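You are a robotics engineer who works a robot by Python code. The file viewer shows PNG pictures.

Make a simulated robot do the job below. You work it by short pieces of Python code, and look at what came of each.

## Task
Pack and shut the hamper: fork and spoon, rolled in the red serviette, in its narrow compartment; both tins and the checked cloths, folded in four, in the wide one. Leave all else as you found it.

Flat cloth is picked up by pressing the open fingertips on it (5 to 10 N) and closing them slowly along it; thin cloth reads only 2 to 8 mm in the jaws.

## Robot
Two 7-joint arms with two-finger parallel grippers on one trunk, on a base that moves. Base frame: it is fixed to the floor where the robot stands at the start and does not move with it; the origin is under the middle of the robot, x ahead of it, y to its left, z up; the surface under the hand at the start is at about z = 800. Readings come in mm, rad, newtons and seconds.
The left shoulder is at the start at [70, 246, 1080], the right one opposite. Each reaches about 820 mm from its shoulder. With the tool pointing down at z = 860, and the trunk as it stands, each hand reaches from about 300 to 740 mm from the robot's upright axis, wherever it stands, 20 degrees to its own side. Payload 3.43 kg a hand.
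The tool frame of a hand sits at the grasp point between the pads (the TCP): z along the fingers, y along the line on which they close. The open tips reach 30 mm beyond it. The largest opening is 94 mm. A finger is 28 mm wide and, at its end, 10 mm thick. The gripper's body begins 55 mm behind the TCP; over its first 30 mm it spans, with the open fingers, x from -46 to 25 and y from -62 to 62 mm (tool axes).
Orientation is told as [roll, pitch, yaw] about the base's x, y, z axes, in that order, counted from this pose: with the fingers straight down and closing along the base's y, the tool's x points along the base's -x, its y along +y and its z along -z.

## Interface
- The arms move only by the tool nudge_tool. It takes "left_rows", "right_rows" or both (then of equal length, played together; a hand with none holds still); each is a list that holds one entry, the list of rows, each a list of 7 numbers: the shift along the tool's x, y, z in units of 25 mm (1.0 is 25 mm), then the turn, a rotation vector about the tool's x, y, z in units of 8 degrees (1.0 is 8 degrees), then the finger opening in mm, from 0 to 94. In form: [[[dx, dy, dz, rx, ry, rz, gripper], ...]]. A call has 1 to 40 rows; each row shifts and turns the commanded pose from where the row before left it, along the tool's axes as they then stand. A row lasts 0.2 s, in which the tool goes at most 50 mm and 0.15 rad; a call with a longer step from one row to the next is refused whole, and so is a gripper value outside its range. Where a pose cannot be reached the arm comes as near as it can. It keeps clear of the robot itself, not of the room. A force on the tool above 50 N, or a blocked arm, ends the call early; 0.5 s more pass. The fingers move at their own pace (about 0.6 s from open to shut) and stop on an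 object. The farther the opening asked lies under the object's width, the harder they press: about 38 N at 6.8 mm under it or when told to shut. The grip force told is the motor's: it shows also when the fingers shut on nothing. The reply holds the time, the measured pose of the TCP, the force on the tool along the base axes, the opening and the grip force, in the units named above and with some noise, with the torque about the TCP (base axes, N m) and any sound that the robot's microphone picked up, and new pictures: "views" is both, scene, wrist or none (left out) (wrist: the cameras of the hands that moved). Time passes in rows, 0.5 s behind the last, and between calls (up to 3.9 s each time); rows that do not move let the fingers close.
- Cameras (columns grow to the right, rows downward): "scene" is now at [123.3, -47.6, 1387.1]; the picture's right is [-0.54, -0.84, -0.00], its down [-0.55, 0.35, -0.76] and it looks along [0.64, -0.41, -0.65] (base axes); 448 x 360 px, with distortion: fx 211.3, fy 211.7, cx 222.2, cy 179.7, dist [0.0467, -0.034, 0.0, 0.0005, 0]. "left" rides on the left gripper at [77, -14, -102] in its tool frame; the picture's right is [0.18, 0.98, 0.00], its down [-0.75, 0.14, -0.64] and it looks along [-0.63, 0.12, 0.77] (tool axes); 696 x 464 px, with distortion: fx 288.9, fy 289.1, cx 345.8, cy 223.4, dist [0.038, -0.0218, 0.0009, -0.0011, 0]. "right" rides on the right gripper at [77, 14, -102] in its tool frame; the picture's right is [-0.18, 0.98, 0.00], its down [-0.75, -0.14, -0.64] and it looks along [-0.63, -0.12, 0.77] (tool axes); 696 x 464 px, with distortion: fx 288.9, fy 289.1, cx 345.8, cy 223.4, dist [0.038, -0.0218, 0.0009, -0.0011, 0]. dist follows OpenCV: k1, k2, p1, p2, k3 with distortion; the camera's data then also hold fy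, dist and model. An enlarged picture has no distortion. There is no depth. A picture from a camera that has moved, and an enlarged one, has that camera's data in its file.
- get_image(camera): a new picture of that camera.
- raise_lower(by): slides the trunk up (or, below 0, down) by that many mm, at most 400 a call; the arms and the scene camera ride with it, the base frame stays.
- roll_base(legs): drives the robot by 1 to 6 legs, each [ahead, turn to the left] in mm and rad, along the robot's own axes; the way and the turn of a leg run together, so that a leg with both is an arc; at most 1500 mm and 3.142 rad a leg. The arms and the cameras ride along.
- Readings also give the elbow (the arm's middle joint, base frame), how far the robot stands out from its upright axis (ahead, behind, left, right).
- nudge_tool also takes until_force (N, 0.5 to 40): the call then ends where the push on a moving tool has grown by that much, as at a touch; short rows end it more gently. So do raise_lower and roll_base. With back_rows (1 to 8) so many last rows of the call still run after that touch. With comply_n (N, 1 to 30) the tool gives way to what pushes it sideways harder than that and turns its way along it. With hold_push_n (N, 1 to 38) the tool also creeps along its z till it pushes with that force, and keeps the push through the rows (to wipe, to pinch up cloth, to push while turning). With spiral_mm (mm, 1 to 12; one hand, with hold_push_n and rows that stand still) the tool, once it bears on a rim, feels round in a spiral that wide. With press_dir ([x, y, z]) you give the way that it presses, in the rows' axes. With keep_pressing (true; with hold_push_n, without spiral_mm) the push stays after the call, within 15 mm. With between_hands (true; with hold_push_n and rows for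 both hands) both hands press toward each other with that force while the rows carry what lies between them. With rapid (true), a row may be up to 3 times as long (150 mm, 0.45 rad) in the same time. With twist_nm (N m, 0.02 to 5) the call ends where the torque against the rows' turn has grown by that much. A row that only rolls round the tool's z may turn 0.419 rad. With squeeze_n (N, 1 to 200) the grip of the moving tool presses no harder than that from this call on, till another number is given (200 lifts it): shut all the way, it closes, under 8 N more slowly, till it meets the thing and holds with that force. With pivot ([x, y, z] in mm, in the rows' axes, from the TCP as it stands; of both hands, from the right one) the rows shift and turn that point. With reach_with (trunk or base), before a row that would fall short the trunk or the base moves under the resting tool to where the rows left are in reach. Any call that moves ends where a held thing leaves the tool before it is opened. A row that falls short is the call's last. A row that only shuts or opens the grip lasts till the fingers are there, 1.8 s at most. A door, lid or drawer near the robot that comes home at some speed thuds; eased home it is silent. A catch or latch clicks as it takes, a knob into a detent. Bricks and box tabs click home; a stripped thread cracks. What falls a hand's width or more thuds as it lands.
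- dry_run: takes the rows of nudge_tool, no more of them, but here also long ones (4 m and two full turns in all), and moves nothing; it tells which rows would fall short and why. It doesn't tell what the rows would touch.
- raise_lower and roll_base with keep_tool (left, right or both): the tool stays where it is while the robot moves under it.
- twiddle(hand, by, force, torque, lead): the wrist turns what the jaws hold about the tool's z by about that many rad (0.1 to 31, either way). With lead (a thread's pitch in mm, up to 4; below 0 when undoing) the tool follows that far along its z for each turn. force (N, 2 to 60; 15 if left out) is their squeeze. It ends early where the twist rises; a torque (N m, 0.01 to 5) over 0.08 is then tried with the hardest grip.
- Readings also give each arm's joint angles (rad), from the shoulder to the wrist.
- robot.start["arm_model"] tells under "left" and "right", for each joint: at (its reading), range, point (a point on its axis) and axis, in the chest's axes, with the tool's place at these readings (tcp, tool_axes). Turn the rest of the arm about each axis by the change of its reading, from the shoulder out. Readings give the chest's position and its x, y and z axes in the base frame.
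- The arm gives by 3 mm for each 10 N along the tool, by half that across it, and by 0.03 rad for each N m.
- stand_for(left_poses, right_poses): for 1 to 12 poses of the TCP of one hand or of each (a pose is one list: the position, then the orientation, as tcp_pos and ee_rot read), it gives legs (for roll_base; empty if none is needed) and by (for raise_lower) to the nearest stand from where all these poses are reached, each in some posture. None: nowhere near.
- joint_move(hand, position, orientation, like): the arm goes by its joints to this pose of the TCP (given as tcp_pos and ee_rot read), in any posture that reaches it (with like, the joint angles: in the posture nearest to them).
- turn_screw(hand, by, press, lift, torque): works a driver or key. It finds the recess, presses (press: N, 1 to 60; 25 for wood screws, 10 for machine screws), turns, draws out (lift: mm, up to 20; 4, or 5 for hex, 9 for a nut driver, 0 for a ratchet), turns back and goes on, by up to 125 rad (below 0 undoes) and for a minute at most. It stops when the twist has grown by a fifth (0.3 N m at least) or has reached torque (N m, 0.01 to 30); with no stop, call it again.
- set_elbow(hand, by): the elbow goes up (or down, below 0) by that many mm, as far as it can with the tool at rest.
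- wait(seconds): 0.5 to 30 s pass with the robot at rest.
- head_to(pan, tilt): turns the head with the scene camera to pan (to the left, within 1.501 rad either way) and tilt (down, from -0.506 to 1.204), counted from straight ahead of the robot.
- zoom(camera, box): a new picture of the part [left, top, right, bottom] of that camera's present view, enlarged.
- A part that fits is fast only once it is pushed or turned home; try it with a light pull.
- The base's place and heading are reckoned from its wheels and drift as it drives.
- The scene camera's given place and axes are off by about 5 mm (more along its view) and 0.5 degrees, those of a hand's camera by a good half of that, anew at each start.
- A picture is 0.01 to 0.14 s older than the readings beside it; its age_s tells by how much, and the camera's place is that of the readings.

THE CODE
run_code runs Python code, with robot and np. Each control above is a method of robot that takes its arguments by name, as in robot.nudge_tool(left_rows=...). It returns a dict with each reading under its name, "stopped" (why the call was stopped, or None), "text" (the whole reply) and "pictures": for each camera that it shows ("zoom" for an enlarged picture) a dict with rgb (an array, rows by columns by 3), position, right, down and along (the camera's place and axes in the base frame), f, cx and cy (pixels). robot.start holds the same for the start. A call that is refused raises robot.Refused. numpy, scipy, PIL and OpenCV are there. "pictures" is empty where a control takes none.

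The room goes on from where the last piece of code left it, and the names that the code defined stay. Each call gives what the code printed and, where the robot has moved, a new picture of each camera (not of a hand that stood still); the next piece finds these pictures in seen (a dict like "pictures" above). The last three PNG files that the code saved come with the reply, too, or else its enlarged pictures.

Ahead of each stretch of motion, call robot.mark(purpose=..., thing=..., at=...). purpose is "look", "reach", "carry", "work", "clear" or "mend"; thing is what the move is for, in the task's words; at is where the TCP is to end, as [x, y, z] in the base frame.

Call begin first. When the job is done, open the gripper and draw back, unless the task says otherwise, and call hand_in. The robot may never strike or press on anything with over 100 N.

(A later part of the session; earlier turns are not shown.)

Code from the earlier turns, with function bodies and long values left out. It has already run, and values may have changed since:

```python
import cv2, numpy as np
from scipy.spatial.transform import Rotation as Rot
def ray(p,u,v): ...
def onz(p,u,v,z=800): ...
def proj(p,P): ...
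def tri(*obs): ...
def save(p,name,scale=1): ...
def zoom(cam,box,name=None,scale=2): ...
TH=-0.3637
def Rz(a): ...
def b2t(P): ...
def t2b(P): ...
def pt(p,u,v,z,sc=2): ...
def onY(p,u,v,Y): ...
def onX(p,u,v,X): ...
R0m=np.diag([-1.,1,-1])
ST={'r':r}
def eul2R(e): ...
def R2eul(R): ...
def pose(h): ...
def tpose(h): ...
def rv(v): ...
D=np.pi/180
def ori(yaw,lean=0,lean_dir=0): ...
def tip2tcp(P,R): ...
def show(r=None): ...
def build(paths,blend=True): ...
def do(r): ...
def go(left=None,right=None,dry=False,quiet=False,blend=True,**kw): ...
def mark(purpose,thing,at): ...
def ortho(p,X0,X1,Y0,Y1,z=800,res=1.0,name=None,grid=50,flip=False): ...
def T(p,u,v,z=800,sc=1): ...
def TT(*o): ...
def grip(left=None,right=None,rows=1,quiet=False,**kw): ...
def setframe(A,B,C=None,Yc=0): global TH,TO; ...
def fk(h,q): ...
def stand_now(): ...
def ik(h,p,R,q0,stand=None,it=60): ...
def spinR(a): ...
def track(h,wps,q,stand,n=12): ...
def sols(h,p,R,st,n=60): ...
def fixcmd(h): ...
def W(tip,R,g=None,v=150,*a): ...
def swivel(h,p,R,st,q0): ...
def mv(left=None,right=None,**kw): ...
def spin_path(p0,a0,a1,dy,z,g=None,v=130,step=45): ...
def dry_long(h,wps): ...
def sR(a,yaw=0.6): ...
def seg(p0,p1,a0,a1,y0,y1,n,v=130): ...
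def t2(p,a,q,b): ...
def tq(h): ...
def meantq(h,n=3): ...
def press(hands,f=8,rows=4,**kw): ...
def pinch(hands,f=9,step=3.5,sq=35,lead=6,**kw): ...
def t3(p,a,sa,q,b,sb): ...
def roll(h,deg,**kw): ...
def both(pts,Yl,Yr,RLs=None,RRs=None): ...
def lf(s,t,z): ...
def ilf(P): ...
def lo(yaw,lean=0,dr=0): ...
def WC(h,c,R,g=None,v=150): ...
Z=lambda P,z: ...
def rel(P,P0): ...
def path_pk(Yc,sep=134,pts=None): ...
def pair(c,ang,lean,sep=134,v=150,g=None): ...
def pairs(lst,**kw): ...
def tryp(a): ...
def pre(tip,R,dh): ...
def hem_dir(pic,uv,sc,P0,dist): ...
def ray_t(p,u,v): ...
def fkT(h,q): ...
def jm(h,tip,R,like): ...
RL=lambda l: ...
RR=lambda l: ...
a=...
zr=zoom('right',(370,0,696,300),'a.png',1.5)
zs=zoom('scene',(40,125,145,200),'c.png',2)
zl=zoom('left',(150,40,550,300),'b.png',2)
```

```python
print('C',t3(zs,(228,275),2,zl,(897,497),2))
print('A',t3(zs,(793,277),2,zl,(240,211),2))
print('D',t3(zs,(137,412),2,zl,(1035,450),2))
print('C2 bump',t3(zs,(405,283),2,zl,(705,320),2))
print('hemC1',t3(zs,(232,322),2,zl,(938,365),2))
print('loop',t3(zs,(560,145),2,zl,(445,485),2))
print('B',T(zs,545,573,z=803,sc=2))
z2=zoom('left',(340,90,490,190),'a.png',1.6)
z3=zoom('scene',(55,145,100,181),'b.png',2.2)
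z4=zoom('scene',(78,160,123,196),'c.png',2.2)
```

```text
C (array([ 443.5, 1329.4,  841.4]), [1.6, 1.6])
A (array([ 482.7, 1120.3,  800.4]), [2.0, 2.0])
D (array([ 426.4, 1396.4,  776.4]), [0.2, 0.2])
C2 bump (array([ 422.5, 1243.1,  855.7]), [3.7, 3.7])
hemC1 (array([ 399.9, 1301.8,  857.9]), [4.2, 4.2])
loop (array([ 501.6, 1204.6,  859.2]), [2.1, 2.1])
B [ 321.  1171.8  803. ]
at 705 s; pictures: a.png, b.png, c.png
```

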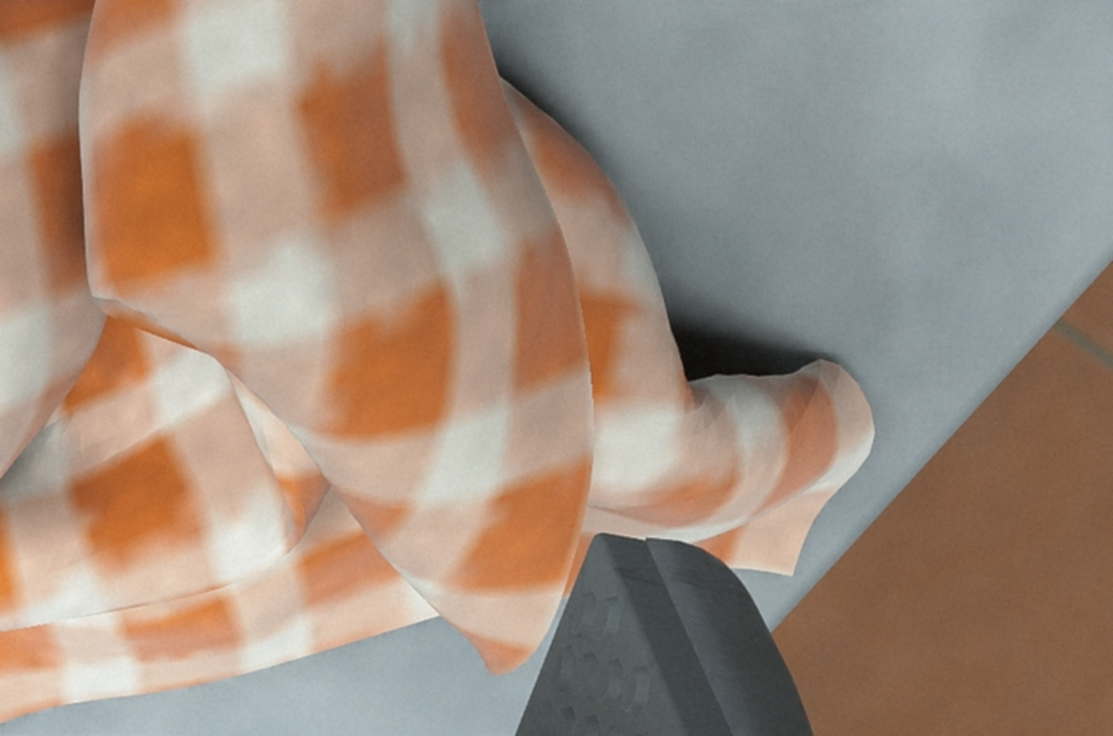

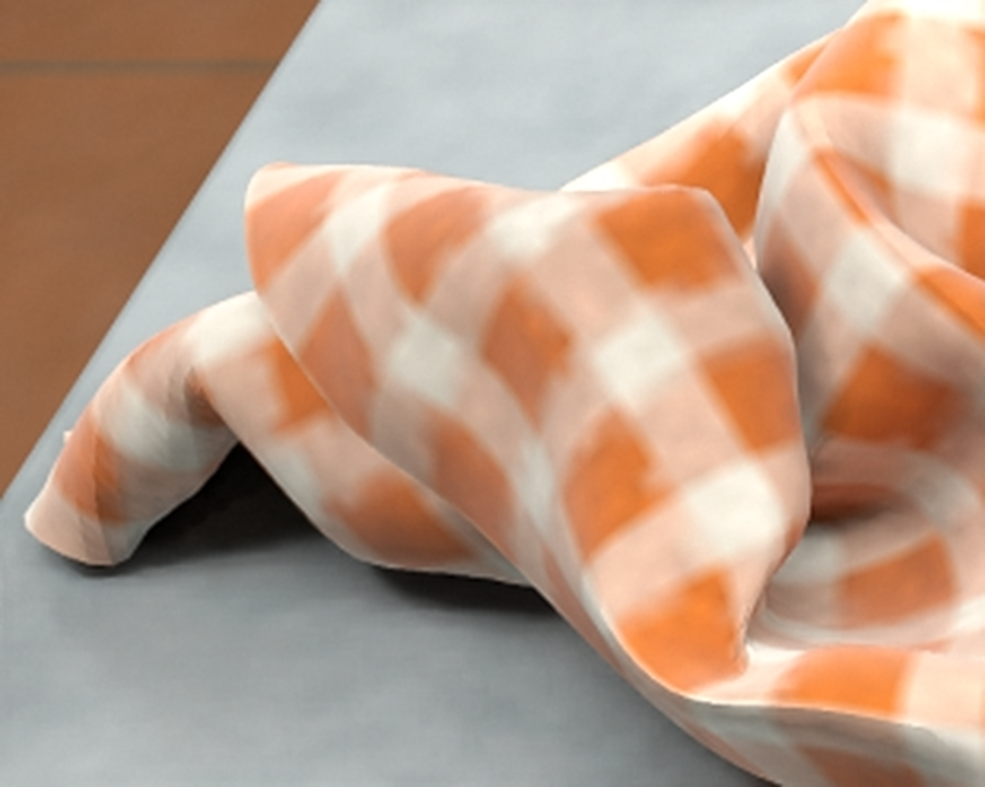

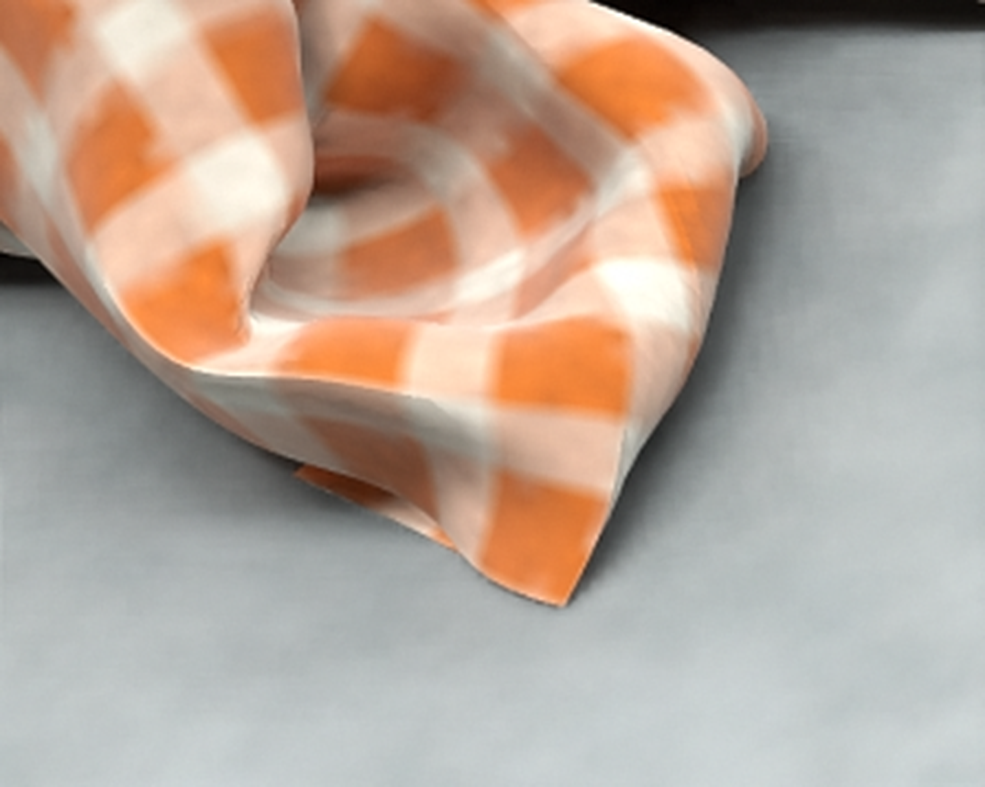

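```python
a=dict(left=[W((450,1175,930),ori(70),45,200),W((474,1148,865),ori(107),36,150)])
mark('reach','orange checked cloth',(474,1148,895))
mv(**a)
zl=zoom('left',(220,40,480,240),'b.png',1.6)
ortho(zl,410,540,1090,1220,803,0.16,'a.png',grid=10)
```

```text
dry 13 rows: ['left hand would fall short: row 9, 11 (row 9: the arm is stretched; short by 14.0 mm and 0.122 rad; no clear posture reaches the last pose from here; it does with the base 100.0 mm ahead and 0.0 to the left; it does with the tool turned by [0.07, 0.524, 0.0] rad about the base axes; with reach_with the robot looks for a place from which the rows are in reach)']

Traceback (most recent call last):
  File "code263", line 3, in <module>
    mv(**a)
    ~~^^^^^
  File "code39", line 7, in mv
    print(b.getvalue()); raise RuntimeError('not in reach')
                         ^^^^^^^^^^^^^^^^^^^^^^^^^^^^^^^^^^
RuntimeError: not in reach
at 705 s; pictures: scene
```

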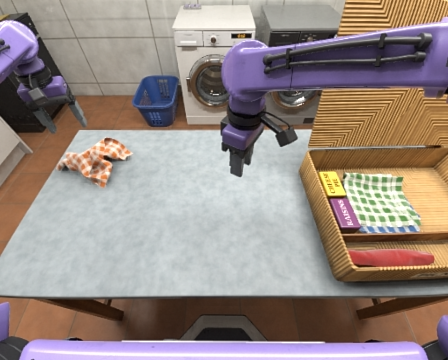

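```python
for yaw in (107,95,-73):
    mid=ori((20+yaw)/2)
    a=dict(left=[W((440,1185,930),mid,45,200),W((474,1148,865),ori(yaw),36,150),W((474,1148,800),ori(yaw),36,150)])
    print(yaw,tryp(a))
def posel(tip,R):
    Rb=Rz(TH)@R; eu=Rot.from_matrix(Rb@R0m.T).as_euler('xyz'); return [float(x) for x in np.r_[t2b(tip2tcp(tip,R)),eu]]
r=robot.stand_for(left_poses=[posel((474,1148,800),ori(107)),posel((474,1148,865),ori(107))]); print([l for l in r['text'].split('\n') if l.split(':')[0] not in robot.start])
print([l for l in ST['r']['text'].split('\n') if 'stands out' in l or 'ahead' in l])
```

```text
107 dry 15 rows: ['left hand would fall short: row 10, 12 (row 10: the arm is stretched; short by 14.0 mm and 0.122 rad; no clear posture reaches the last pose from here; it does with the base 100.0 mm ahead and 0.0 to the left; it does with the tool turned by [0.07, 0.524, 0.0] rad about the base axes; with reach_with the robot loo
95 dry 13 rows: ['left hand would fall short: row 8, 9, 10, 13 (row 8: the arm is stretched; short by 9.0 mm and 0.07 rad; no clear posture reaches the last pose from here; it does with the base 100.0 mm ahead and 0.0 to the left; it does with the tool turned by [0.175, 0.489, 0.0] rad about the base axes; with reach_with the robot
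-73 dry 16 rows: ['left hand would fall short: row 10, 11, 12, 13, 15 (row 10: the arm is stretched; short by 5.0 mm and 0.052 rad; no clear posture reaches the last pose from here; it does with the base 100.0 mm ahead and 0.0 to the left; it does with the tool turned by [0.07, 0.524, 0.0] rad about the base axes; with reach_with th
['legs: [[150.0, 0.0]]', 'by: 0.0']
['stands out: [680.0, 270.0, 500.0, 360.0]']
at 705 s; pictures: scene
```

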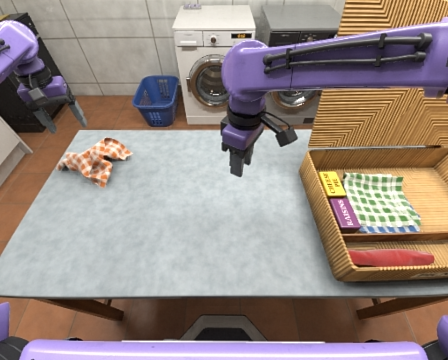

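```python
mark('reach','orange checked cloth',(474,1148,895))
r=do(robot.roll_base(legs=[[45,0]])); ST['cmd']={}
a=dict(left=[W((462,1180,930),ori(70),45,200),W((474,1148,865),ori(107),36,150)])
mv(**a)
zl=zoom('left',(220,40,480,240),'b.png',1.6)
ortho(zl,410,540,1090,1220,803,0.16,'a.png',grid=10)
```

```text
left tcp [ 475.9 1148.1  893.4] tip [ 475.8 1148.1  863.4] z [  -1.    0. -100.] x [ 30. -96.  -0.] w 37.2 gf 0.0 F [-0.6  0.8  0.8] q [1.92, 0.47, 0.62, 0.79, -0.31, -1.56, 2.37] elb [ 147.8 1141.4 1151. ]
right tcp [ 278.2  738.3 1029.7] tip [278.1 738.3 999.7] z [  -0.   -0. -100.] x [-51. -86.   0.] w 32.7 gf 0.1 F [-0.4  1.5 -0.5] q [2.55, 0.21, 0.83, 1.69, -0.18, -1.45, 0.29] elb [  67.5  493.9 1311. ]
base [-179.6  779.1] 360.0 chest z 1083.0 t 709.6
>> left joints allow a turn about the tool's z of: [5.585, -0.698]
at 710 s; pictures: scene, right, left, b.png, a.png
```

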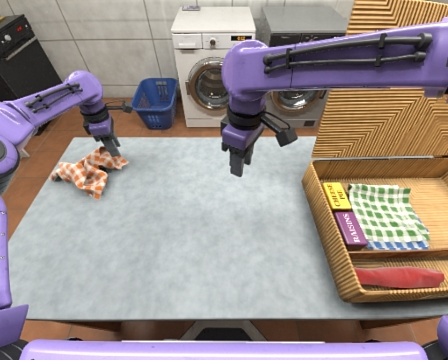

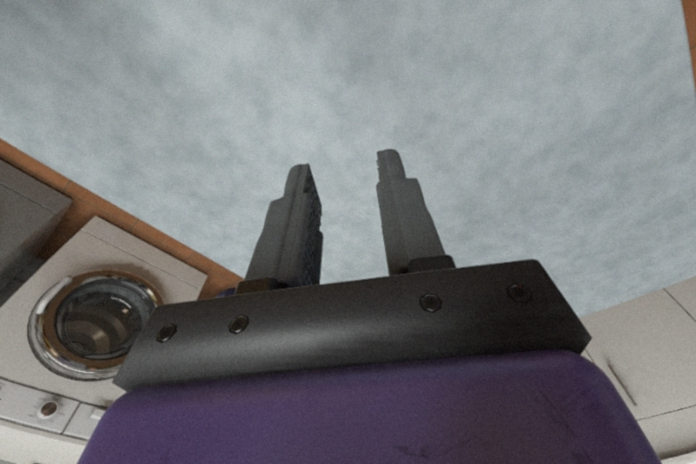

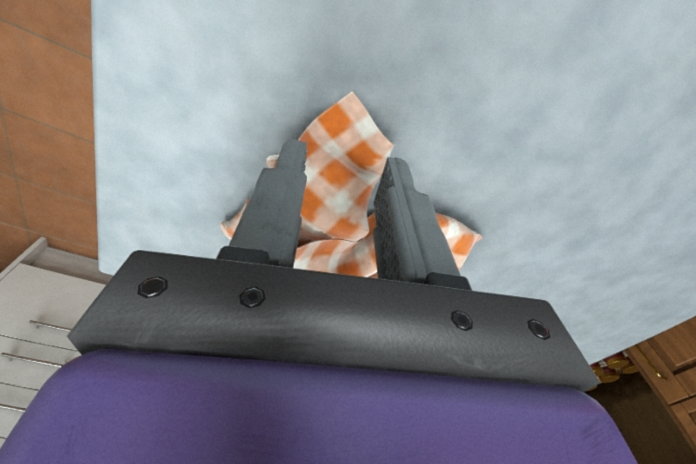

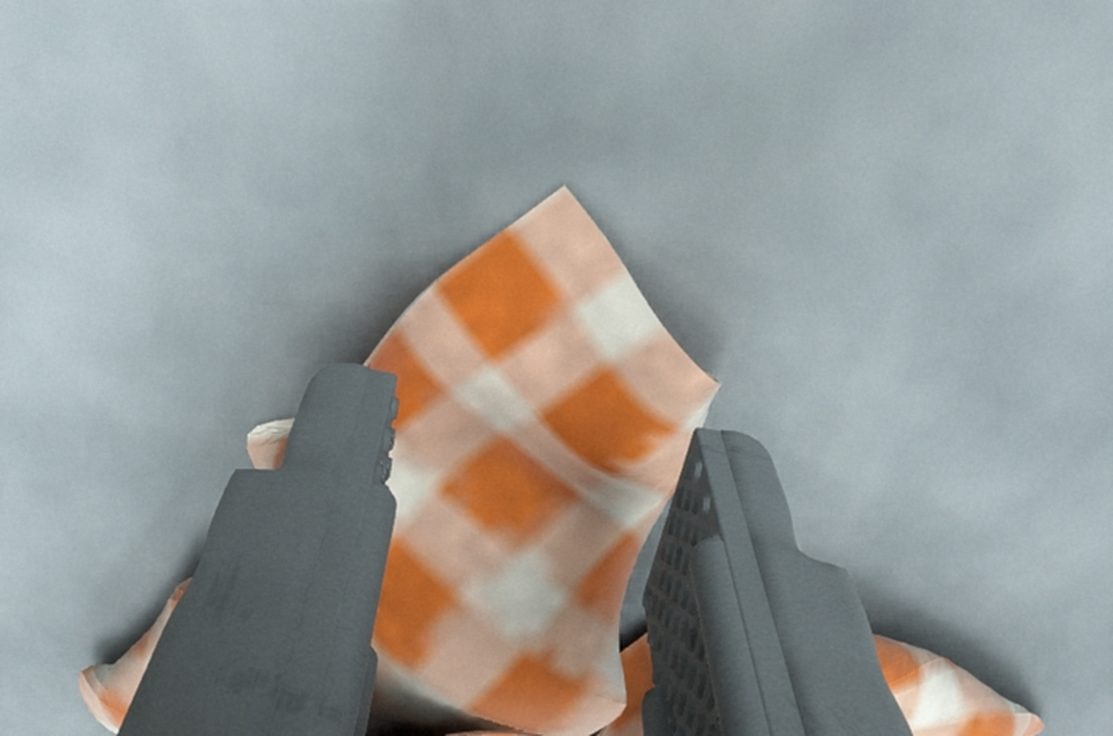

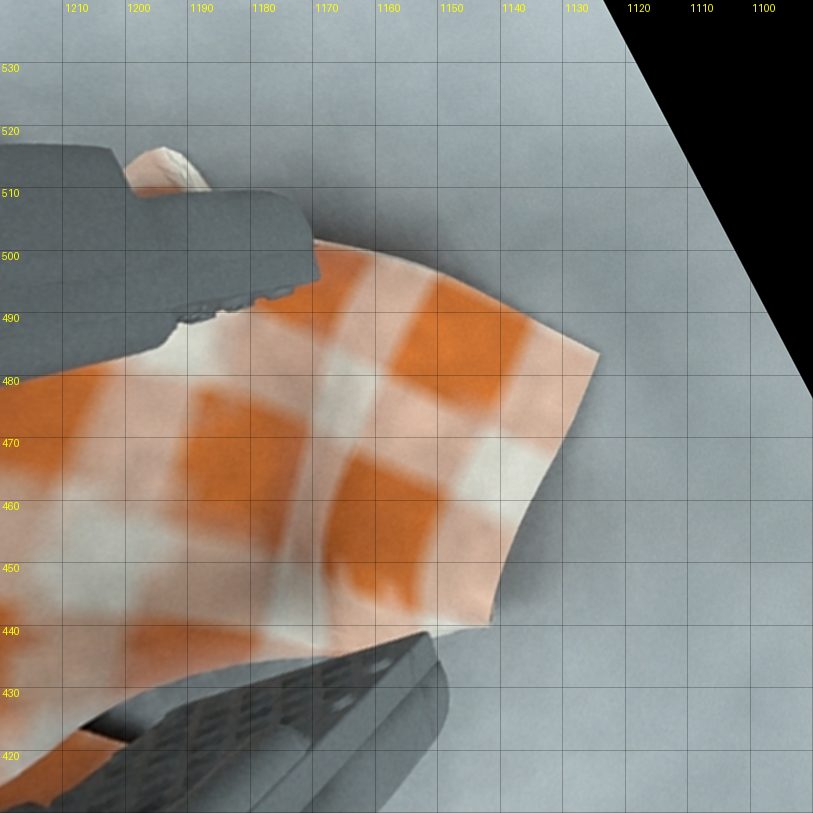

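```python
mark('reach','orange checked cloth',(476,1151,833))
mv(left=[W((476,1151,830),ori(105),34,100),W((476,1151,803),ori(105),34,50)],quiet=True)
pinch(['left'],f=9,step=3)
zl=zoom('left',(220,60,480,260),'b.png',1.6)
zs=zoom('scene',(40,130,145,205),'c.png',2)
```

```text
left tcp [ 477.  1150.5  832.2] tip [ 476.4 1150.8  802.2] z [  -2.    1. -100.] x [ 26. -97.  -2.] w 1.1 gf 38.3 F [-0.4  0.1  9.7] q [1.77, 0.44, 0.65, 0.69, -0.35, -1.49, 2.29] elb [ 158.8 1132.2 1111. ]
right tcp [ 277.2  737.9 1030.2] tip [ 277.2  737.9 1000.2] z [  -0.   -0. -100.] x [-51. -86.   0.] w 32.7 gf 0.2 F [ 0.2  0.8 -0.9] q [2.55, 0.21, 0.83, 1.69, -0.18, -1.45, 0.29] elb [  67.5  493.9 1310. ]
base [-179.6  779.1] 360.0 chest z 1082.5 t 717.0
>> left_mean force: [0.62, -0.66, 8.46]
>> right_mean force: [-0.48, -1.15, -0.71]
>> left joints allow a turn about the tool's z of: [5.411, -0.873]
at 717 s; pictures: scene, left, b.png, c.png
```

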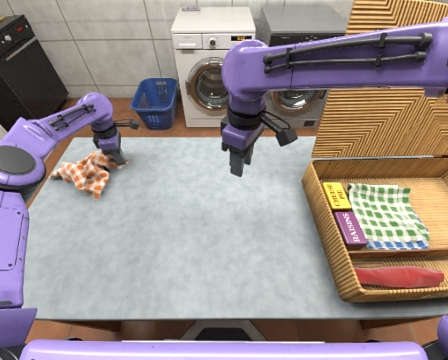

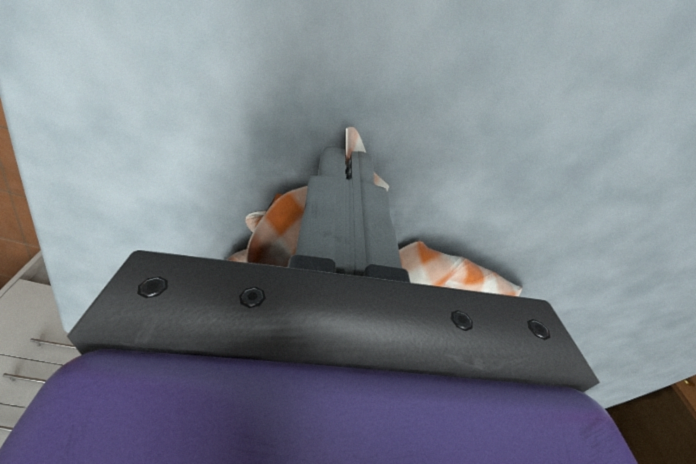

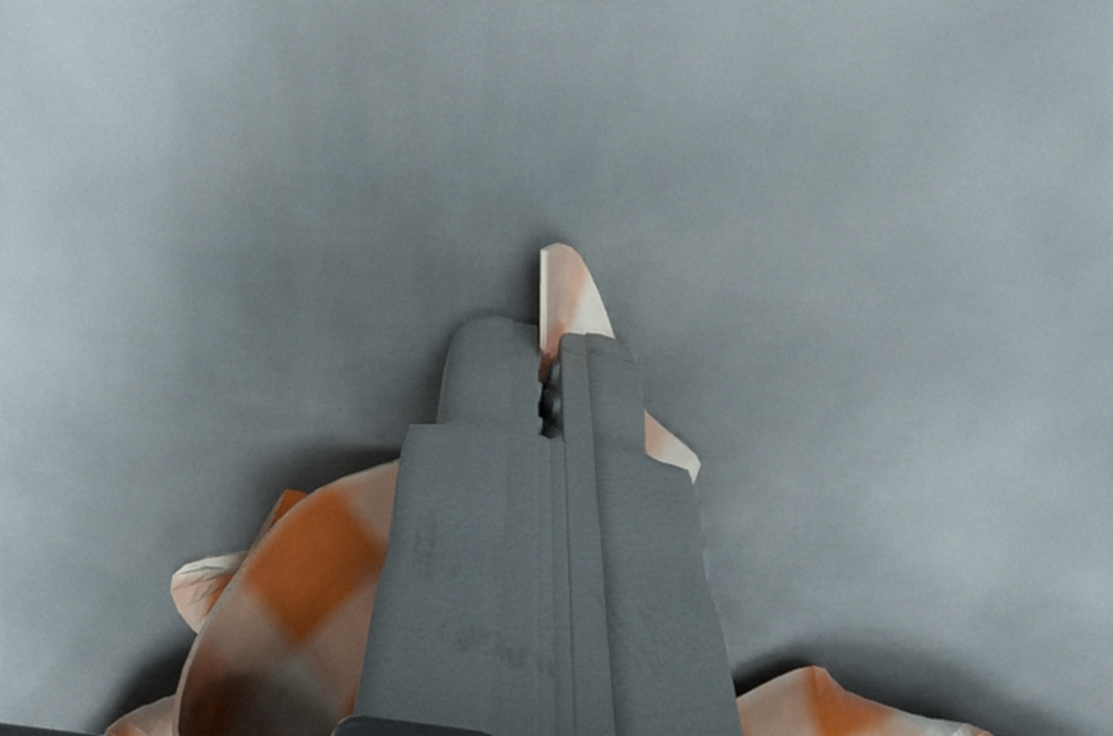

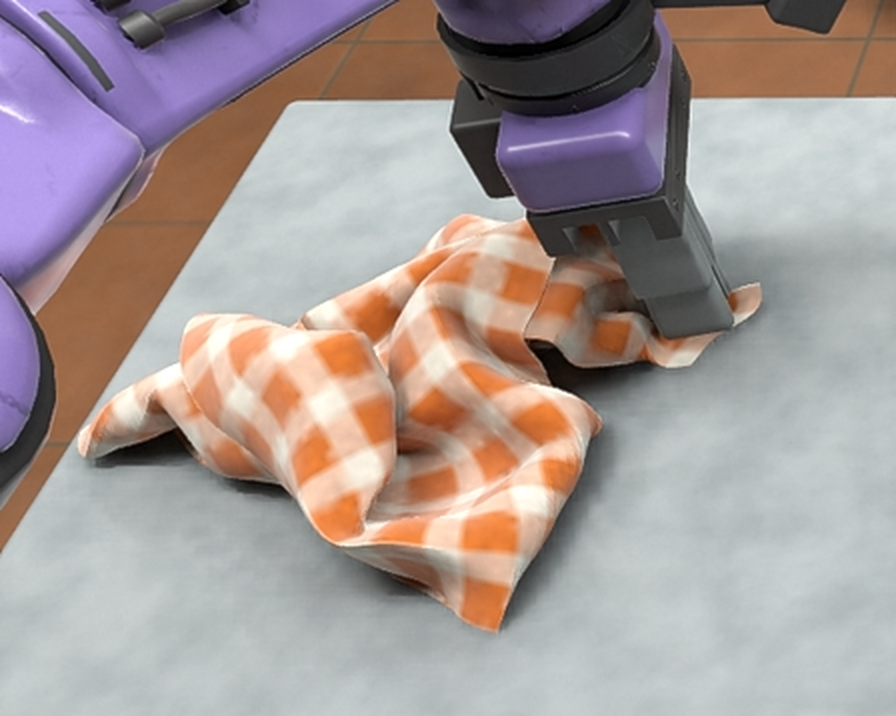

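```python
fixcmd('left')
mark('carry','orange checked cloth',(420,1040,930))
mv(left=[W((474,1142,830),ori(105),0,70),W((420,1040,900),ori(85),0,130)])
zl=zoom('left',(180,60,560,300),'b.png',1.6)
zs=zoom('scene',(40,110,190,220),'c.png',2)
```

```text
left tcp [ 419.5 1040.   927.5] tip [ 419.5 1040.1  897.5] z [  -0.    0. -100.] x [  -9. -100.   -0.] w 1.1 gf 38.2 F [-0.4  0.4  0.1] q [2.18, 0.51, 0.65, 1.31, -0.45, -1.45, 2.32] elb [ 117.6 1151.3 1212.9]
right tcp [ 278.1  738.4 1029.7] tip [278.1 738.4 999.7] z [  -0.   -0. -100.] x [-51. -86.   0.] w 32.7 gf 0.1 F [ 0.   0.4 -1.1] q [2.55, 0.21, 0.83, 1.69, -0.18, -1.45, 0.29] elb [  67.5  493.9 1310. ]
base [-179.6  779.1] 360.0 chest z 1082.5 t 719.3
>> left joints allow a turn about the tool's z of: [6.109, -1.396]
at 720 s; pictures: scene, left, b.png, c.png
```

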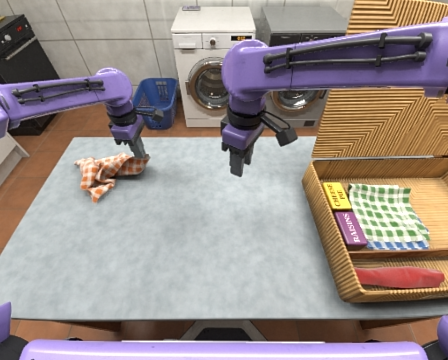

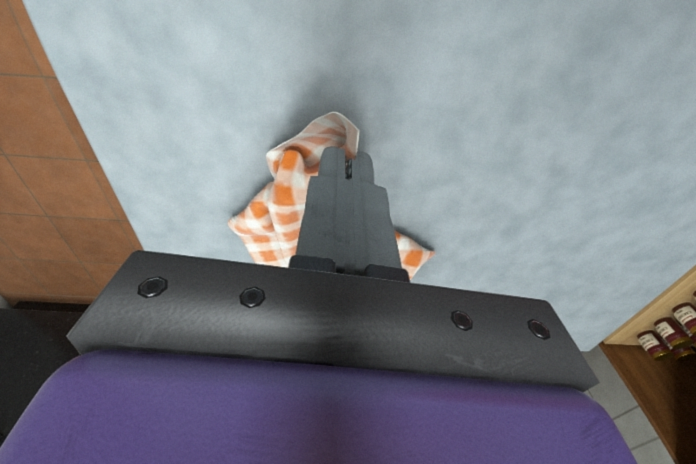

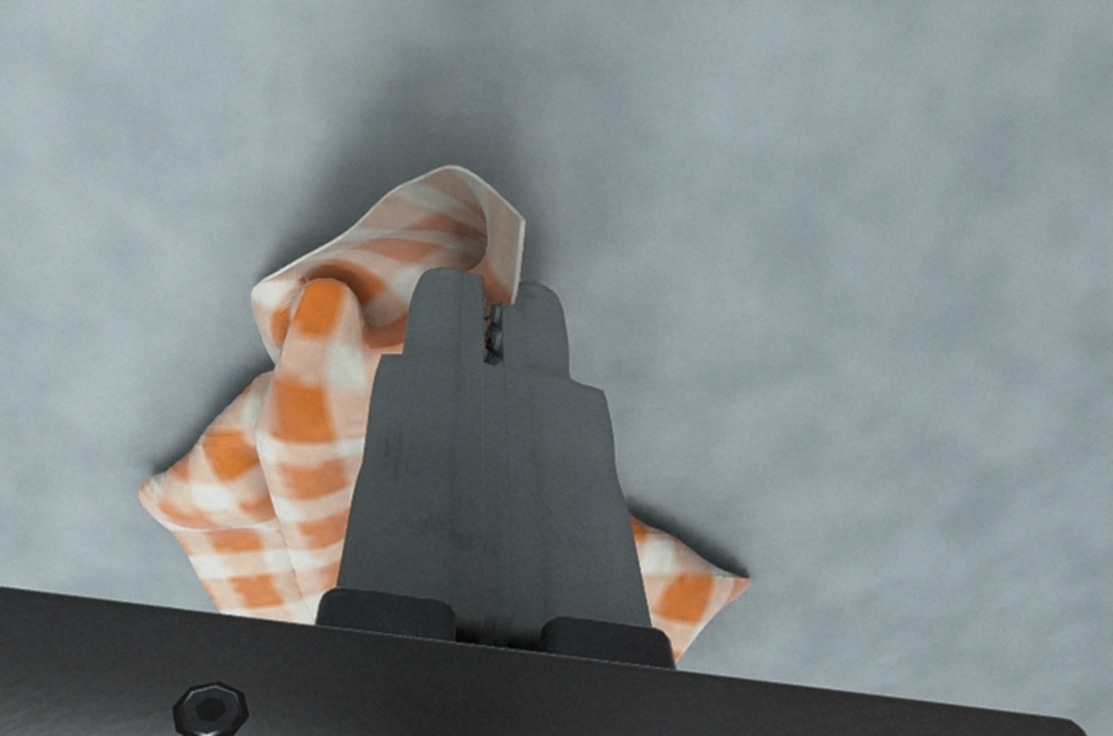

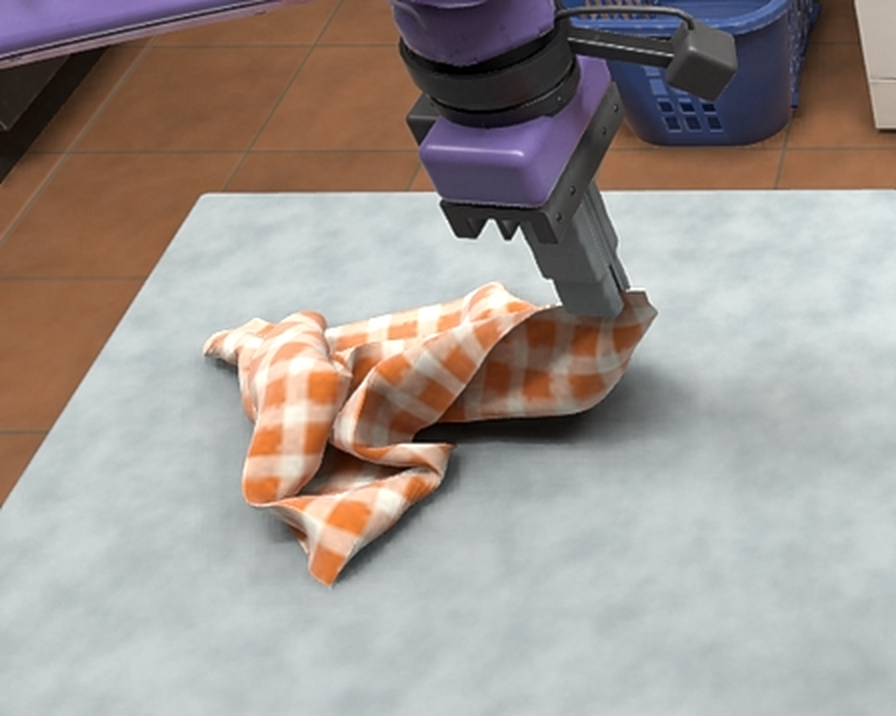

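```python
a=dict(left=[W((380,1050,1000),ori(20),0,150),W((300,1000,1100),ori(-90),0,150)])
mark('carry','orange checked cloth',(300,1000,1330))
mv(**a,quiet=True)
do(robot.raise_lower(by=200)); ST['cmd']={}; show()
do(robot.wait(seconds=1.0))
zs=zoom('scene',(40,110,260,290),'c.png',2)
```

```text
left tcp [ 300.3 1000.1 1304.5] tip [ 300.1 1000.3 1274.5] z [  -0.    1. -100.] x [  0. 100.   0.] w 1.1 gf 37.9 F [-0.1  0.5 -0.6] q [2.26, 0.81, 1.36, 1.62, -0.22, -2.33, 0.11] elb [  64.2 1214.5 1394. ]
right tcp [ 278.1  738.1 1206.7] tip [ 278.   738.  1176.7] z [  -0.   -0. -100.] x [-51. -86.   0.] w 32.7 gf 0.1 F [ 0.4  1.3 -1. ] q [2.55, 0.21, 0.83, 1.69, -0.18, -1.45, 0.29] elb [  66.6  493.4 1488. ]
base [-179.6  779.1] 360.0 chest z 1259.4 t 727.7
>> right hand out of reach, approached as far as the arm can: row 1
at 729 s; pictures: scene, right, left, c.png
```

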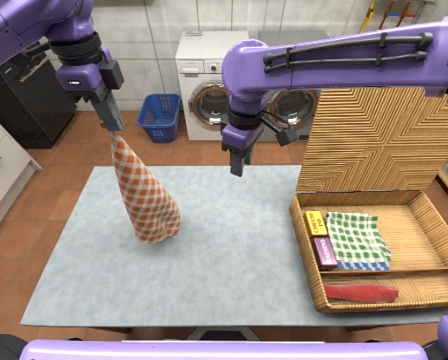

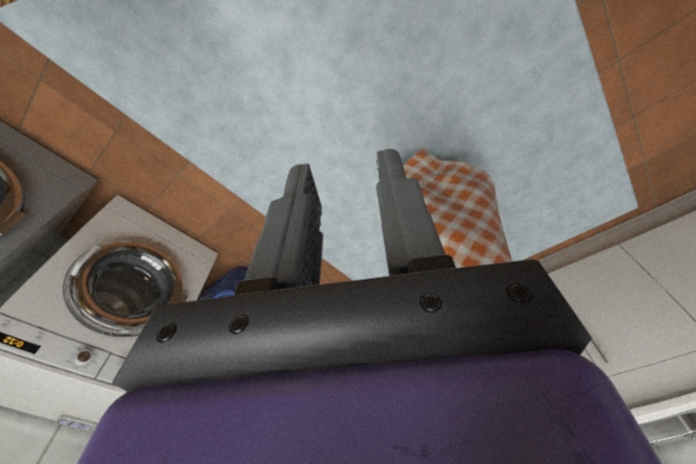

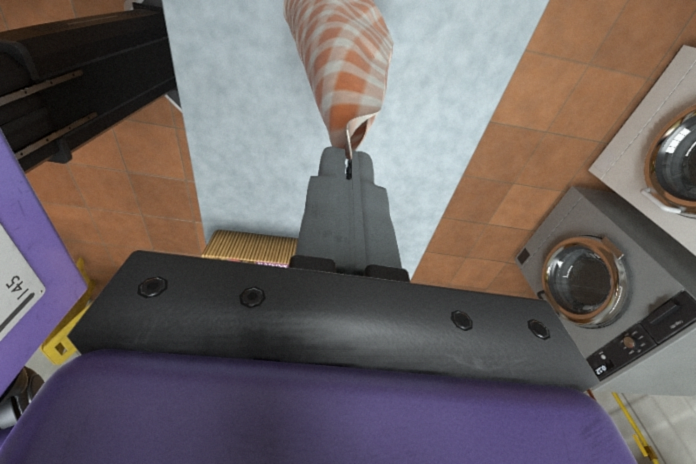

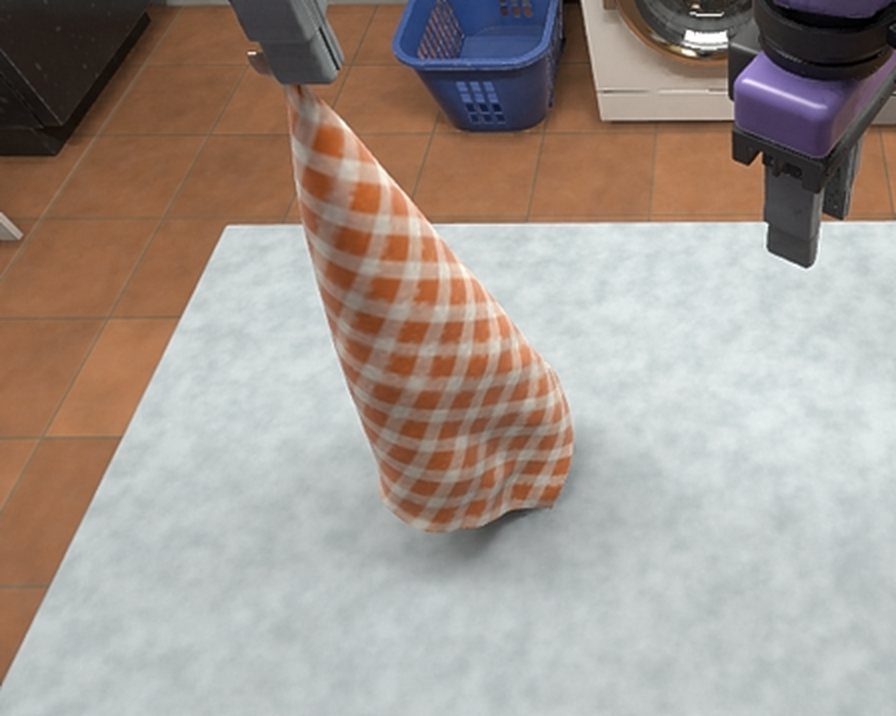

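```python
def RH(az,pitch=0,cam='down'):
    """tool pointing horizontally toward azimuth az, pitched up by pitch; camera above or below"""
    z=np.array([np.cos(az*D)*np.cos(pitch*D),np.sin(az*D)*np.cos(pitch*D),np.sin(pitch*D)])
    up=np.array([0,0,1.])-z[2]*z; up/=np.linalg.norm(up); x=-up if cam=='down' else up
    return np.stack([x,np.cross(z,x),z],1)
for az in (70,55):
  for pt in (0,-20):
    a=dict(left=[W((300,1000,1290),ori(-140),0,120),W((300,1000,1310),ori(-190),0,120)],right=[W((260,760,1100),ori(az,45,az),33,200),W((240,790,1010),RH(az,pt),33,200)])
    print(az,pt,tryp(a))
```

```text
70 0 dry 16 rows: ['every row is in reach']

70 -20 dry 16 rows: ['every row is in reach']

55 0 dry 16 rows: ['every row is in reach']

55 -20 dry 16 rows: ['every row is in reach']
at 733 s; pictures: scene
```

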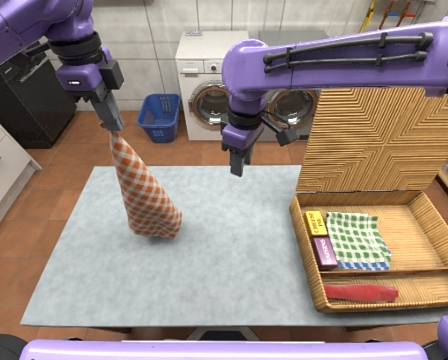

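```python
a=dict(left=[W((300,1000,1290),ori(-140),0,120),W((300,1000,1310),ori(-190),0,120)],right=[W((260,760,1100),ori(70,45,70),33,200),W((240,790,1010),RH(70,0),33,200)])
mark('reach','orange checked cloth',tip2tcp((240,790,1010),RH(70,0)))
mv(**a)
do(robot.wait(seconds=1.5))
zs=zoom('scene',(60,110,240,270),'c.png',2)
pr=robot.get_image(camera='right')['pictures']['right']; save(pr['rgb'][::-1,::-1],'b.png',1.8)
```

```text
left tcp [ 299.8  999.5 1340.3] tip [ 299.8  999.5 1310.3] z [   0.    0. -100.] x [ 98. -18.   0.] w 1.1 gf 37.5 F [-0.2  0.1  0. ] q [2.22, 0.78, 1.48, 1.53, -0.1, -2.53, -1.49] elb [  72.1 1207.2 1397. ]
right tcp [ 229.5  762.2 1010.7] tip [ 239.7  790.5 1010.7] z [34. 94.  0.] x [   0.    0. -100.] w 32.7 gf 0.0 F [-1.   5.6  2. ] q [1.58, 0.77, 0.73, 2.06, -1.92, 0.88, -0.49] elb [ 112.6  345.8 1241. ]
base [-179.6  779.1] 360.0 chest z 1260.5 t 736.4
>> left joints allow a turn about the tool's z of: [1.745, -5.585]
>> right joints allow a turn about the tool's z of: [3.665, -3.316]
at 739 s; pictures: scene, right, left, c.png, b.png
```

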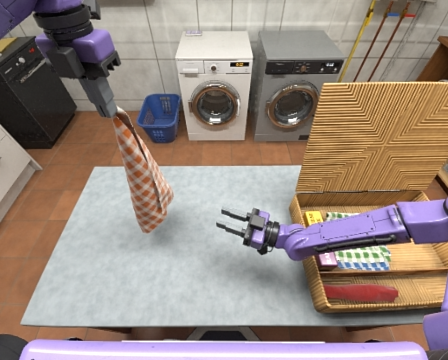

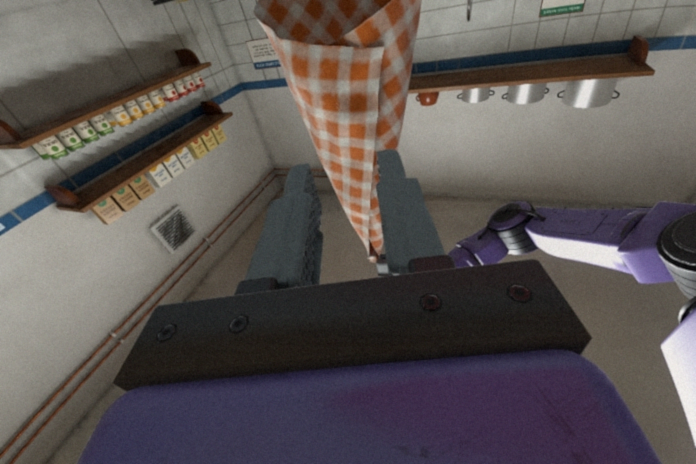

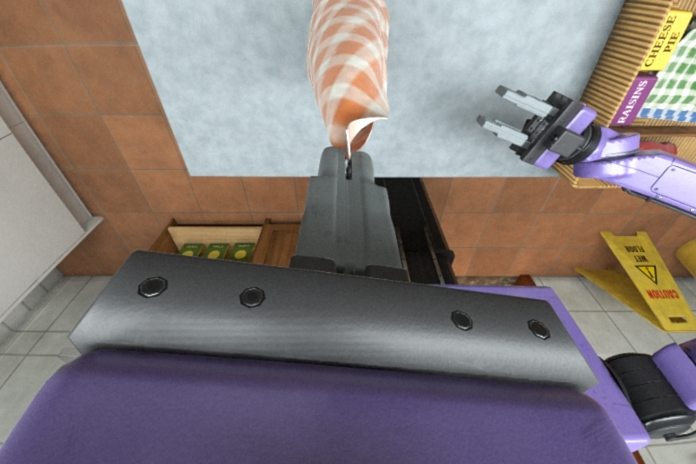

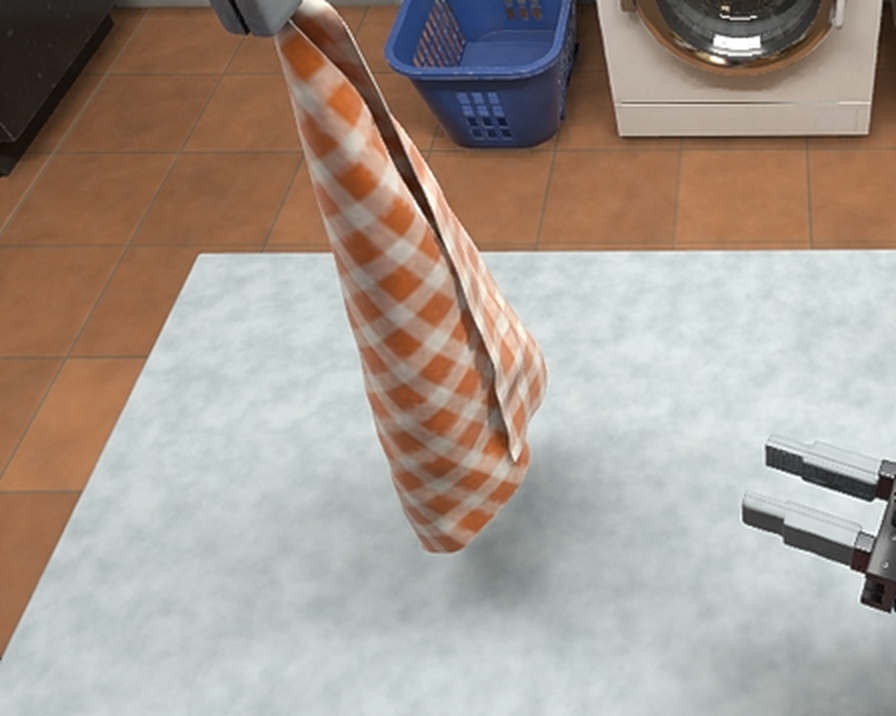

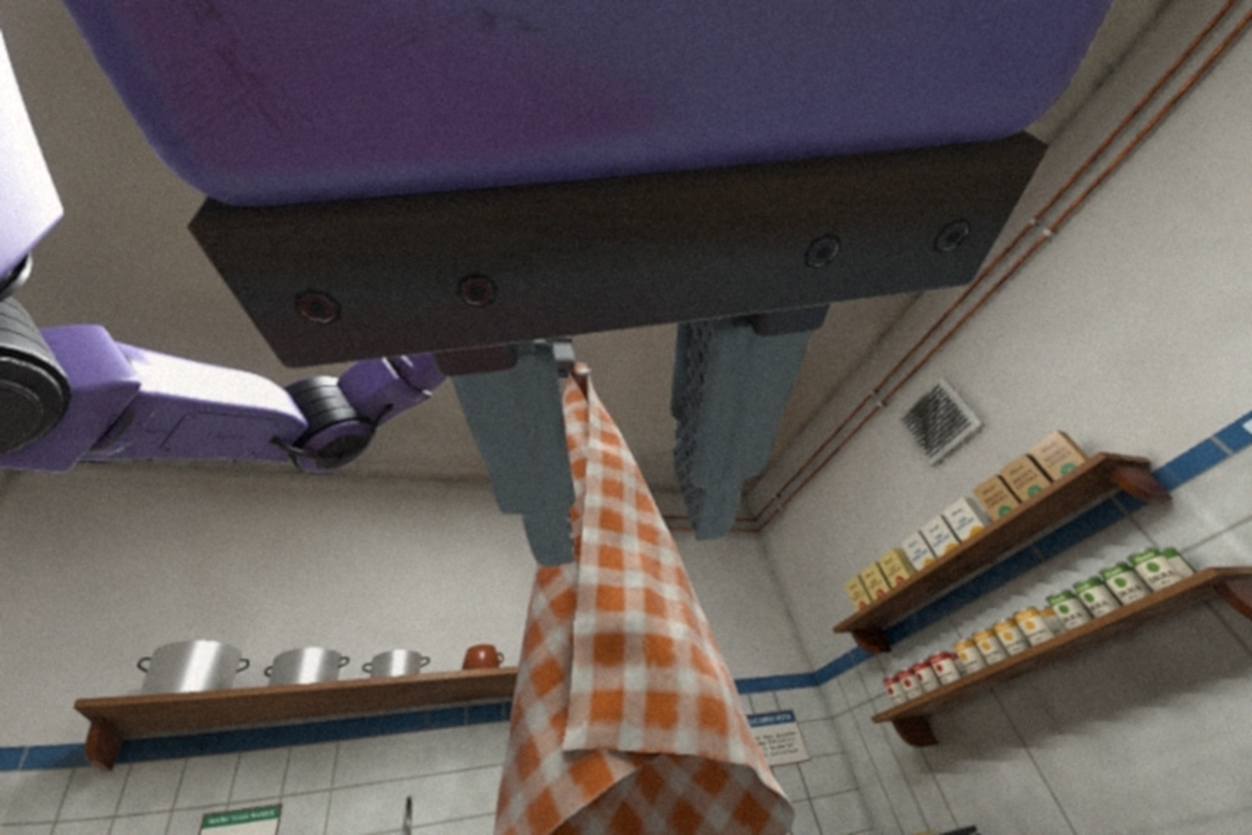

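```python
zr=zoom('right',(250,0,440,130),None); save(zr,'b.png',1.6)
zs=zoom('scene',(130,170,190,240),'c.png',2)
```

```text
at 739 s; pictures: b.png, c.png
```

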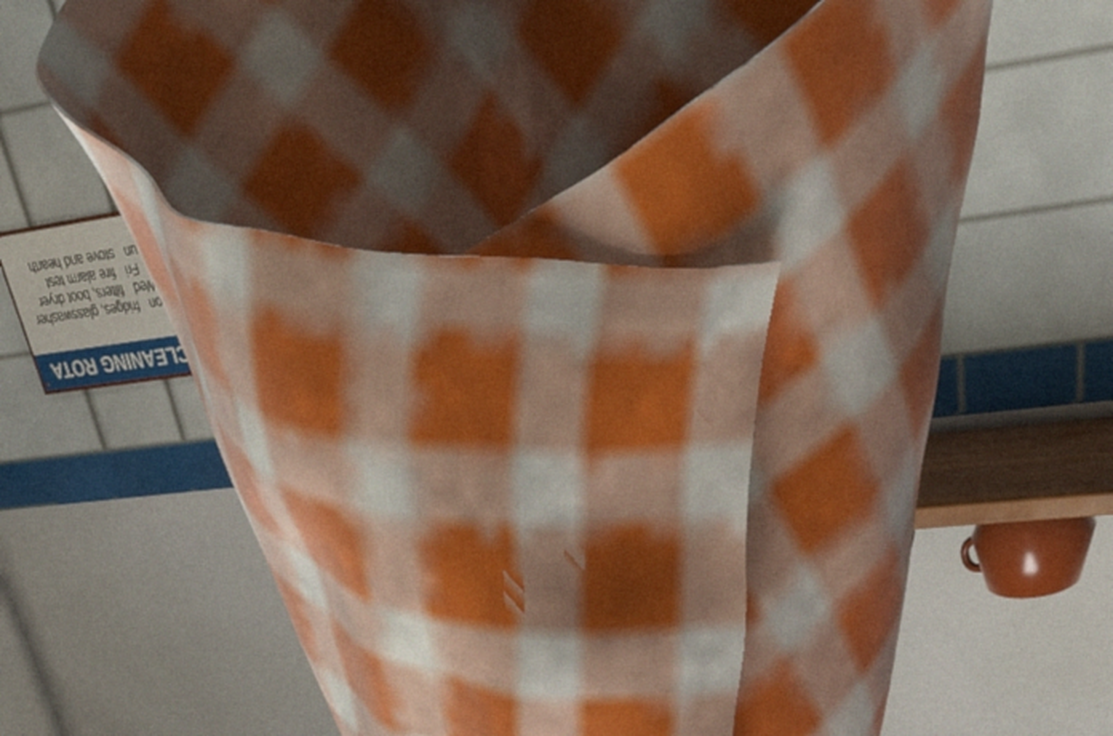

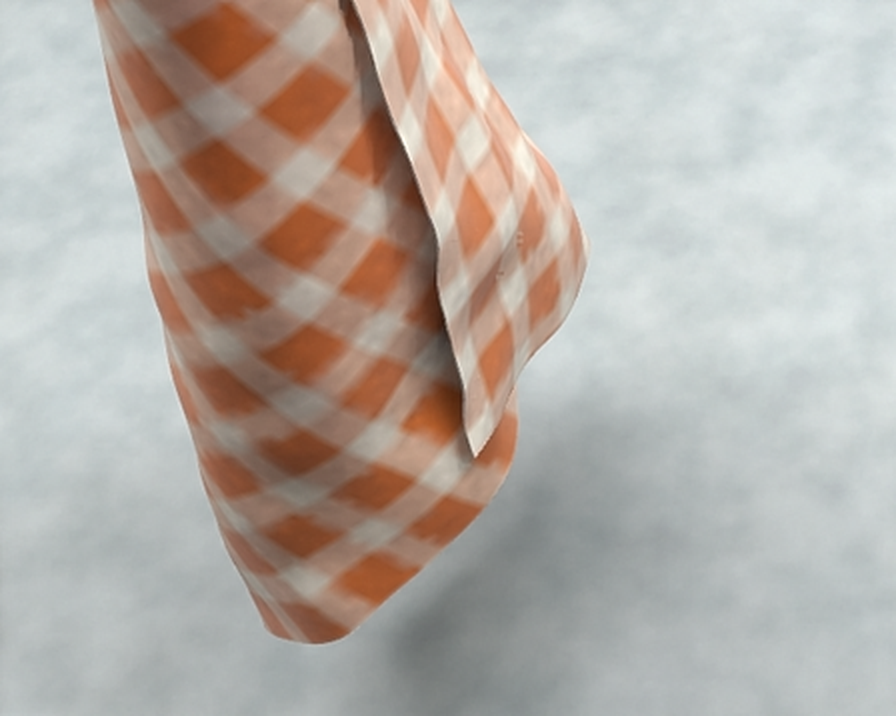

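```python
for nm,a_,b_ in [('tip',(475,458),(780,262)),('chk11',(497,360),(640,395)),('chk21',(543,297),(465,385)),('chk12',(478,215),(630,575)),('hem2',(442,305),(752,490)),('inner1',(435,415),(685,190)),('inner2',(430,305),(790,350)),('inner3',(385,470),(835,75))]:
    print(nm,t3(zs,a_,2,zr,b_,1.6))
```

```text
tip (array([260.4, 957.9, 985.5]), [1.4, 1.4])
chk11 (array([ 284.3,  952.5, 1000.7]), [1.7, 1.7])
chk21 (array([310.8, 944.3, 994.3]), [1.6, 1.6])
chk12 (array([ 301.6,  957.9, 1036.2]), [10.9, 10.9])
hem2 (array([ 278.8,  965.5, 1025. ]), [9.9, 9.9])
inner1 (array([279.8, 975.4, 976.7]), [1.6, 1.6])
inner2 (array([ 279.6,  975.1, 1009.9]), [17.7, 17.7])
inner3 (array([261.3, 990.2, 968.2]), [5.5, 5.5])
at 739 s; pictures: none, as the robot has not moved
```

```python
A0=np.array([300,999.5,1310.]); A1=np.array([280,970,1310.]); Q=Rz(70*D)
Wt=A1+Q@(np.array([260.4,957.9,985.5])-A0); sd=Q@np.array([0.93,-0.29,-0.22]); sd/=np.linalg.norm(sd); up=Q@np.array([0.2,0.11,0.97]); up-=sd*(up@sd); up/=np.linalg.norm(up)
Rg=np.stack([-up,np.cross(sd,-up),sd],1); print(Wt,sd,Rg)
a=dict(left=[W(A1,ori(-120),0,80)],right=[W(Wt+16*up-85*sd,Rg,26,120)])
mark('reach','orange checked cloth',a['right'][0][0])
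mv(**a)
do(robot.wait(seconds=2.0))
zr=zoom('right',(230,0,470,200),'b.png',1.6)
zs=zoom('scene',(125,160,215,240),'c.png',2)
```

```text
[305.5 918.6 985.5] [ 0.6  0.8 -0.2] [[-0.  -0.8  0.6]
 [-0.3  0.6  0.8]
 [-1.  -0.2 -0.2]]
left tcp [ 280.3  969.5 1340.6] tip [ 280.4  969.5 1310.6] z [   0.    0. -100.] x [50. 86.  0.] w 1.1 gf 37.8 F [-0.2  0.9  0.4] q [2.52, 0.69, 1.11, 1.61, -0.1, -2.19, -0.52] elb [  39.6 1189.5 1450. ]
right tcp [ 237.7  833.9 1026.4] tip [ 255.4  857.2 1019.7] z [ 59.  78. -22.] x [ -0. -28. -96.] w 26.6 gf 0.1 F [-1.6  5.1  1.7] q [1.64, 0.5, 0.86, 2.19, -0.86, 1.0, -1.43] elb [ 155.9  413.  1261. ]
base [-179.6  779.1] 360.0 chest z 1261.6 t 742.6
>> left joints allow a turn about the tool's z of: [3.142, -4.014]
>> right joints allow a turn about the tool's z of: [6.283, -2.094]
at 745 s; pictures: scene, right, left, b.png, c.png
```

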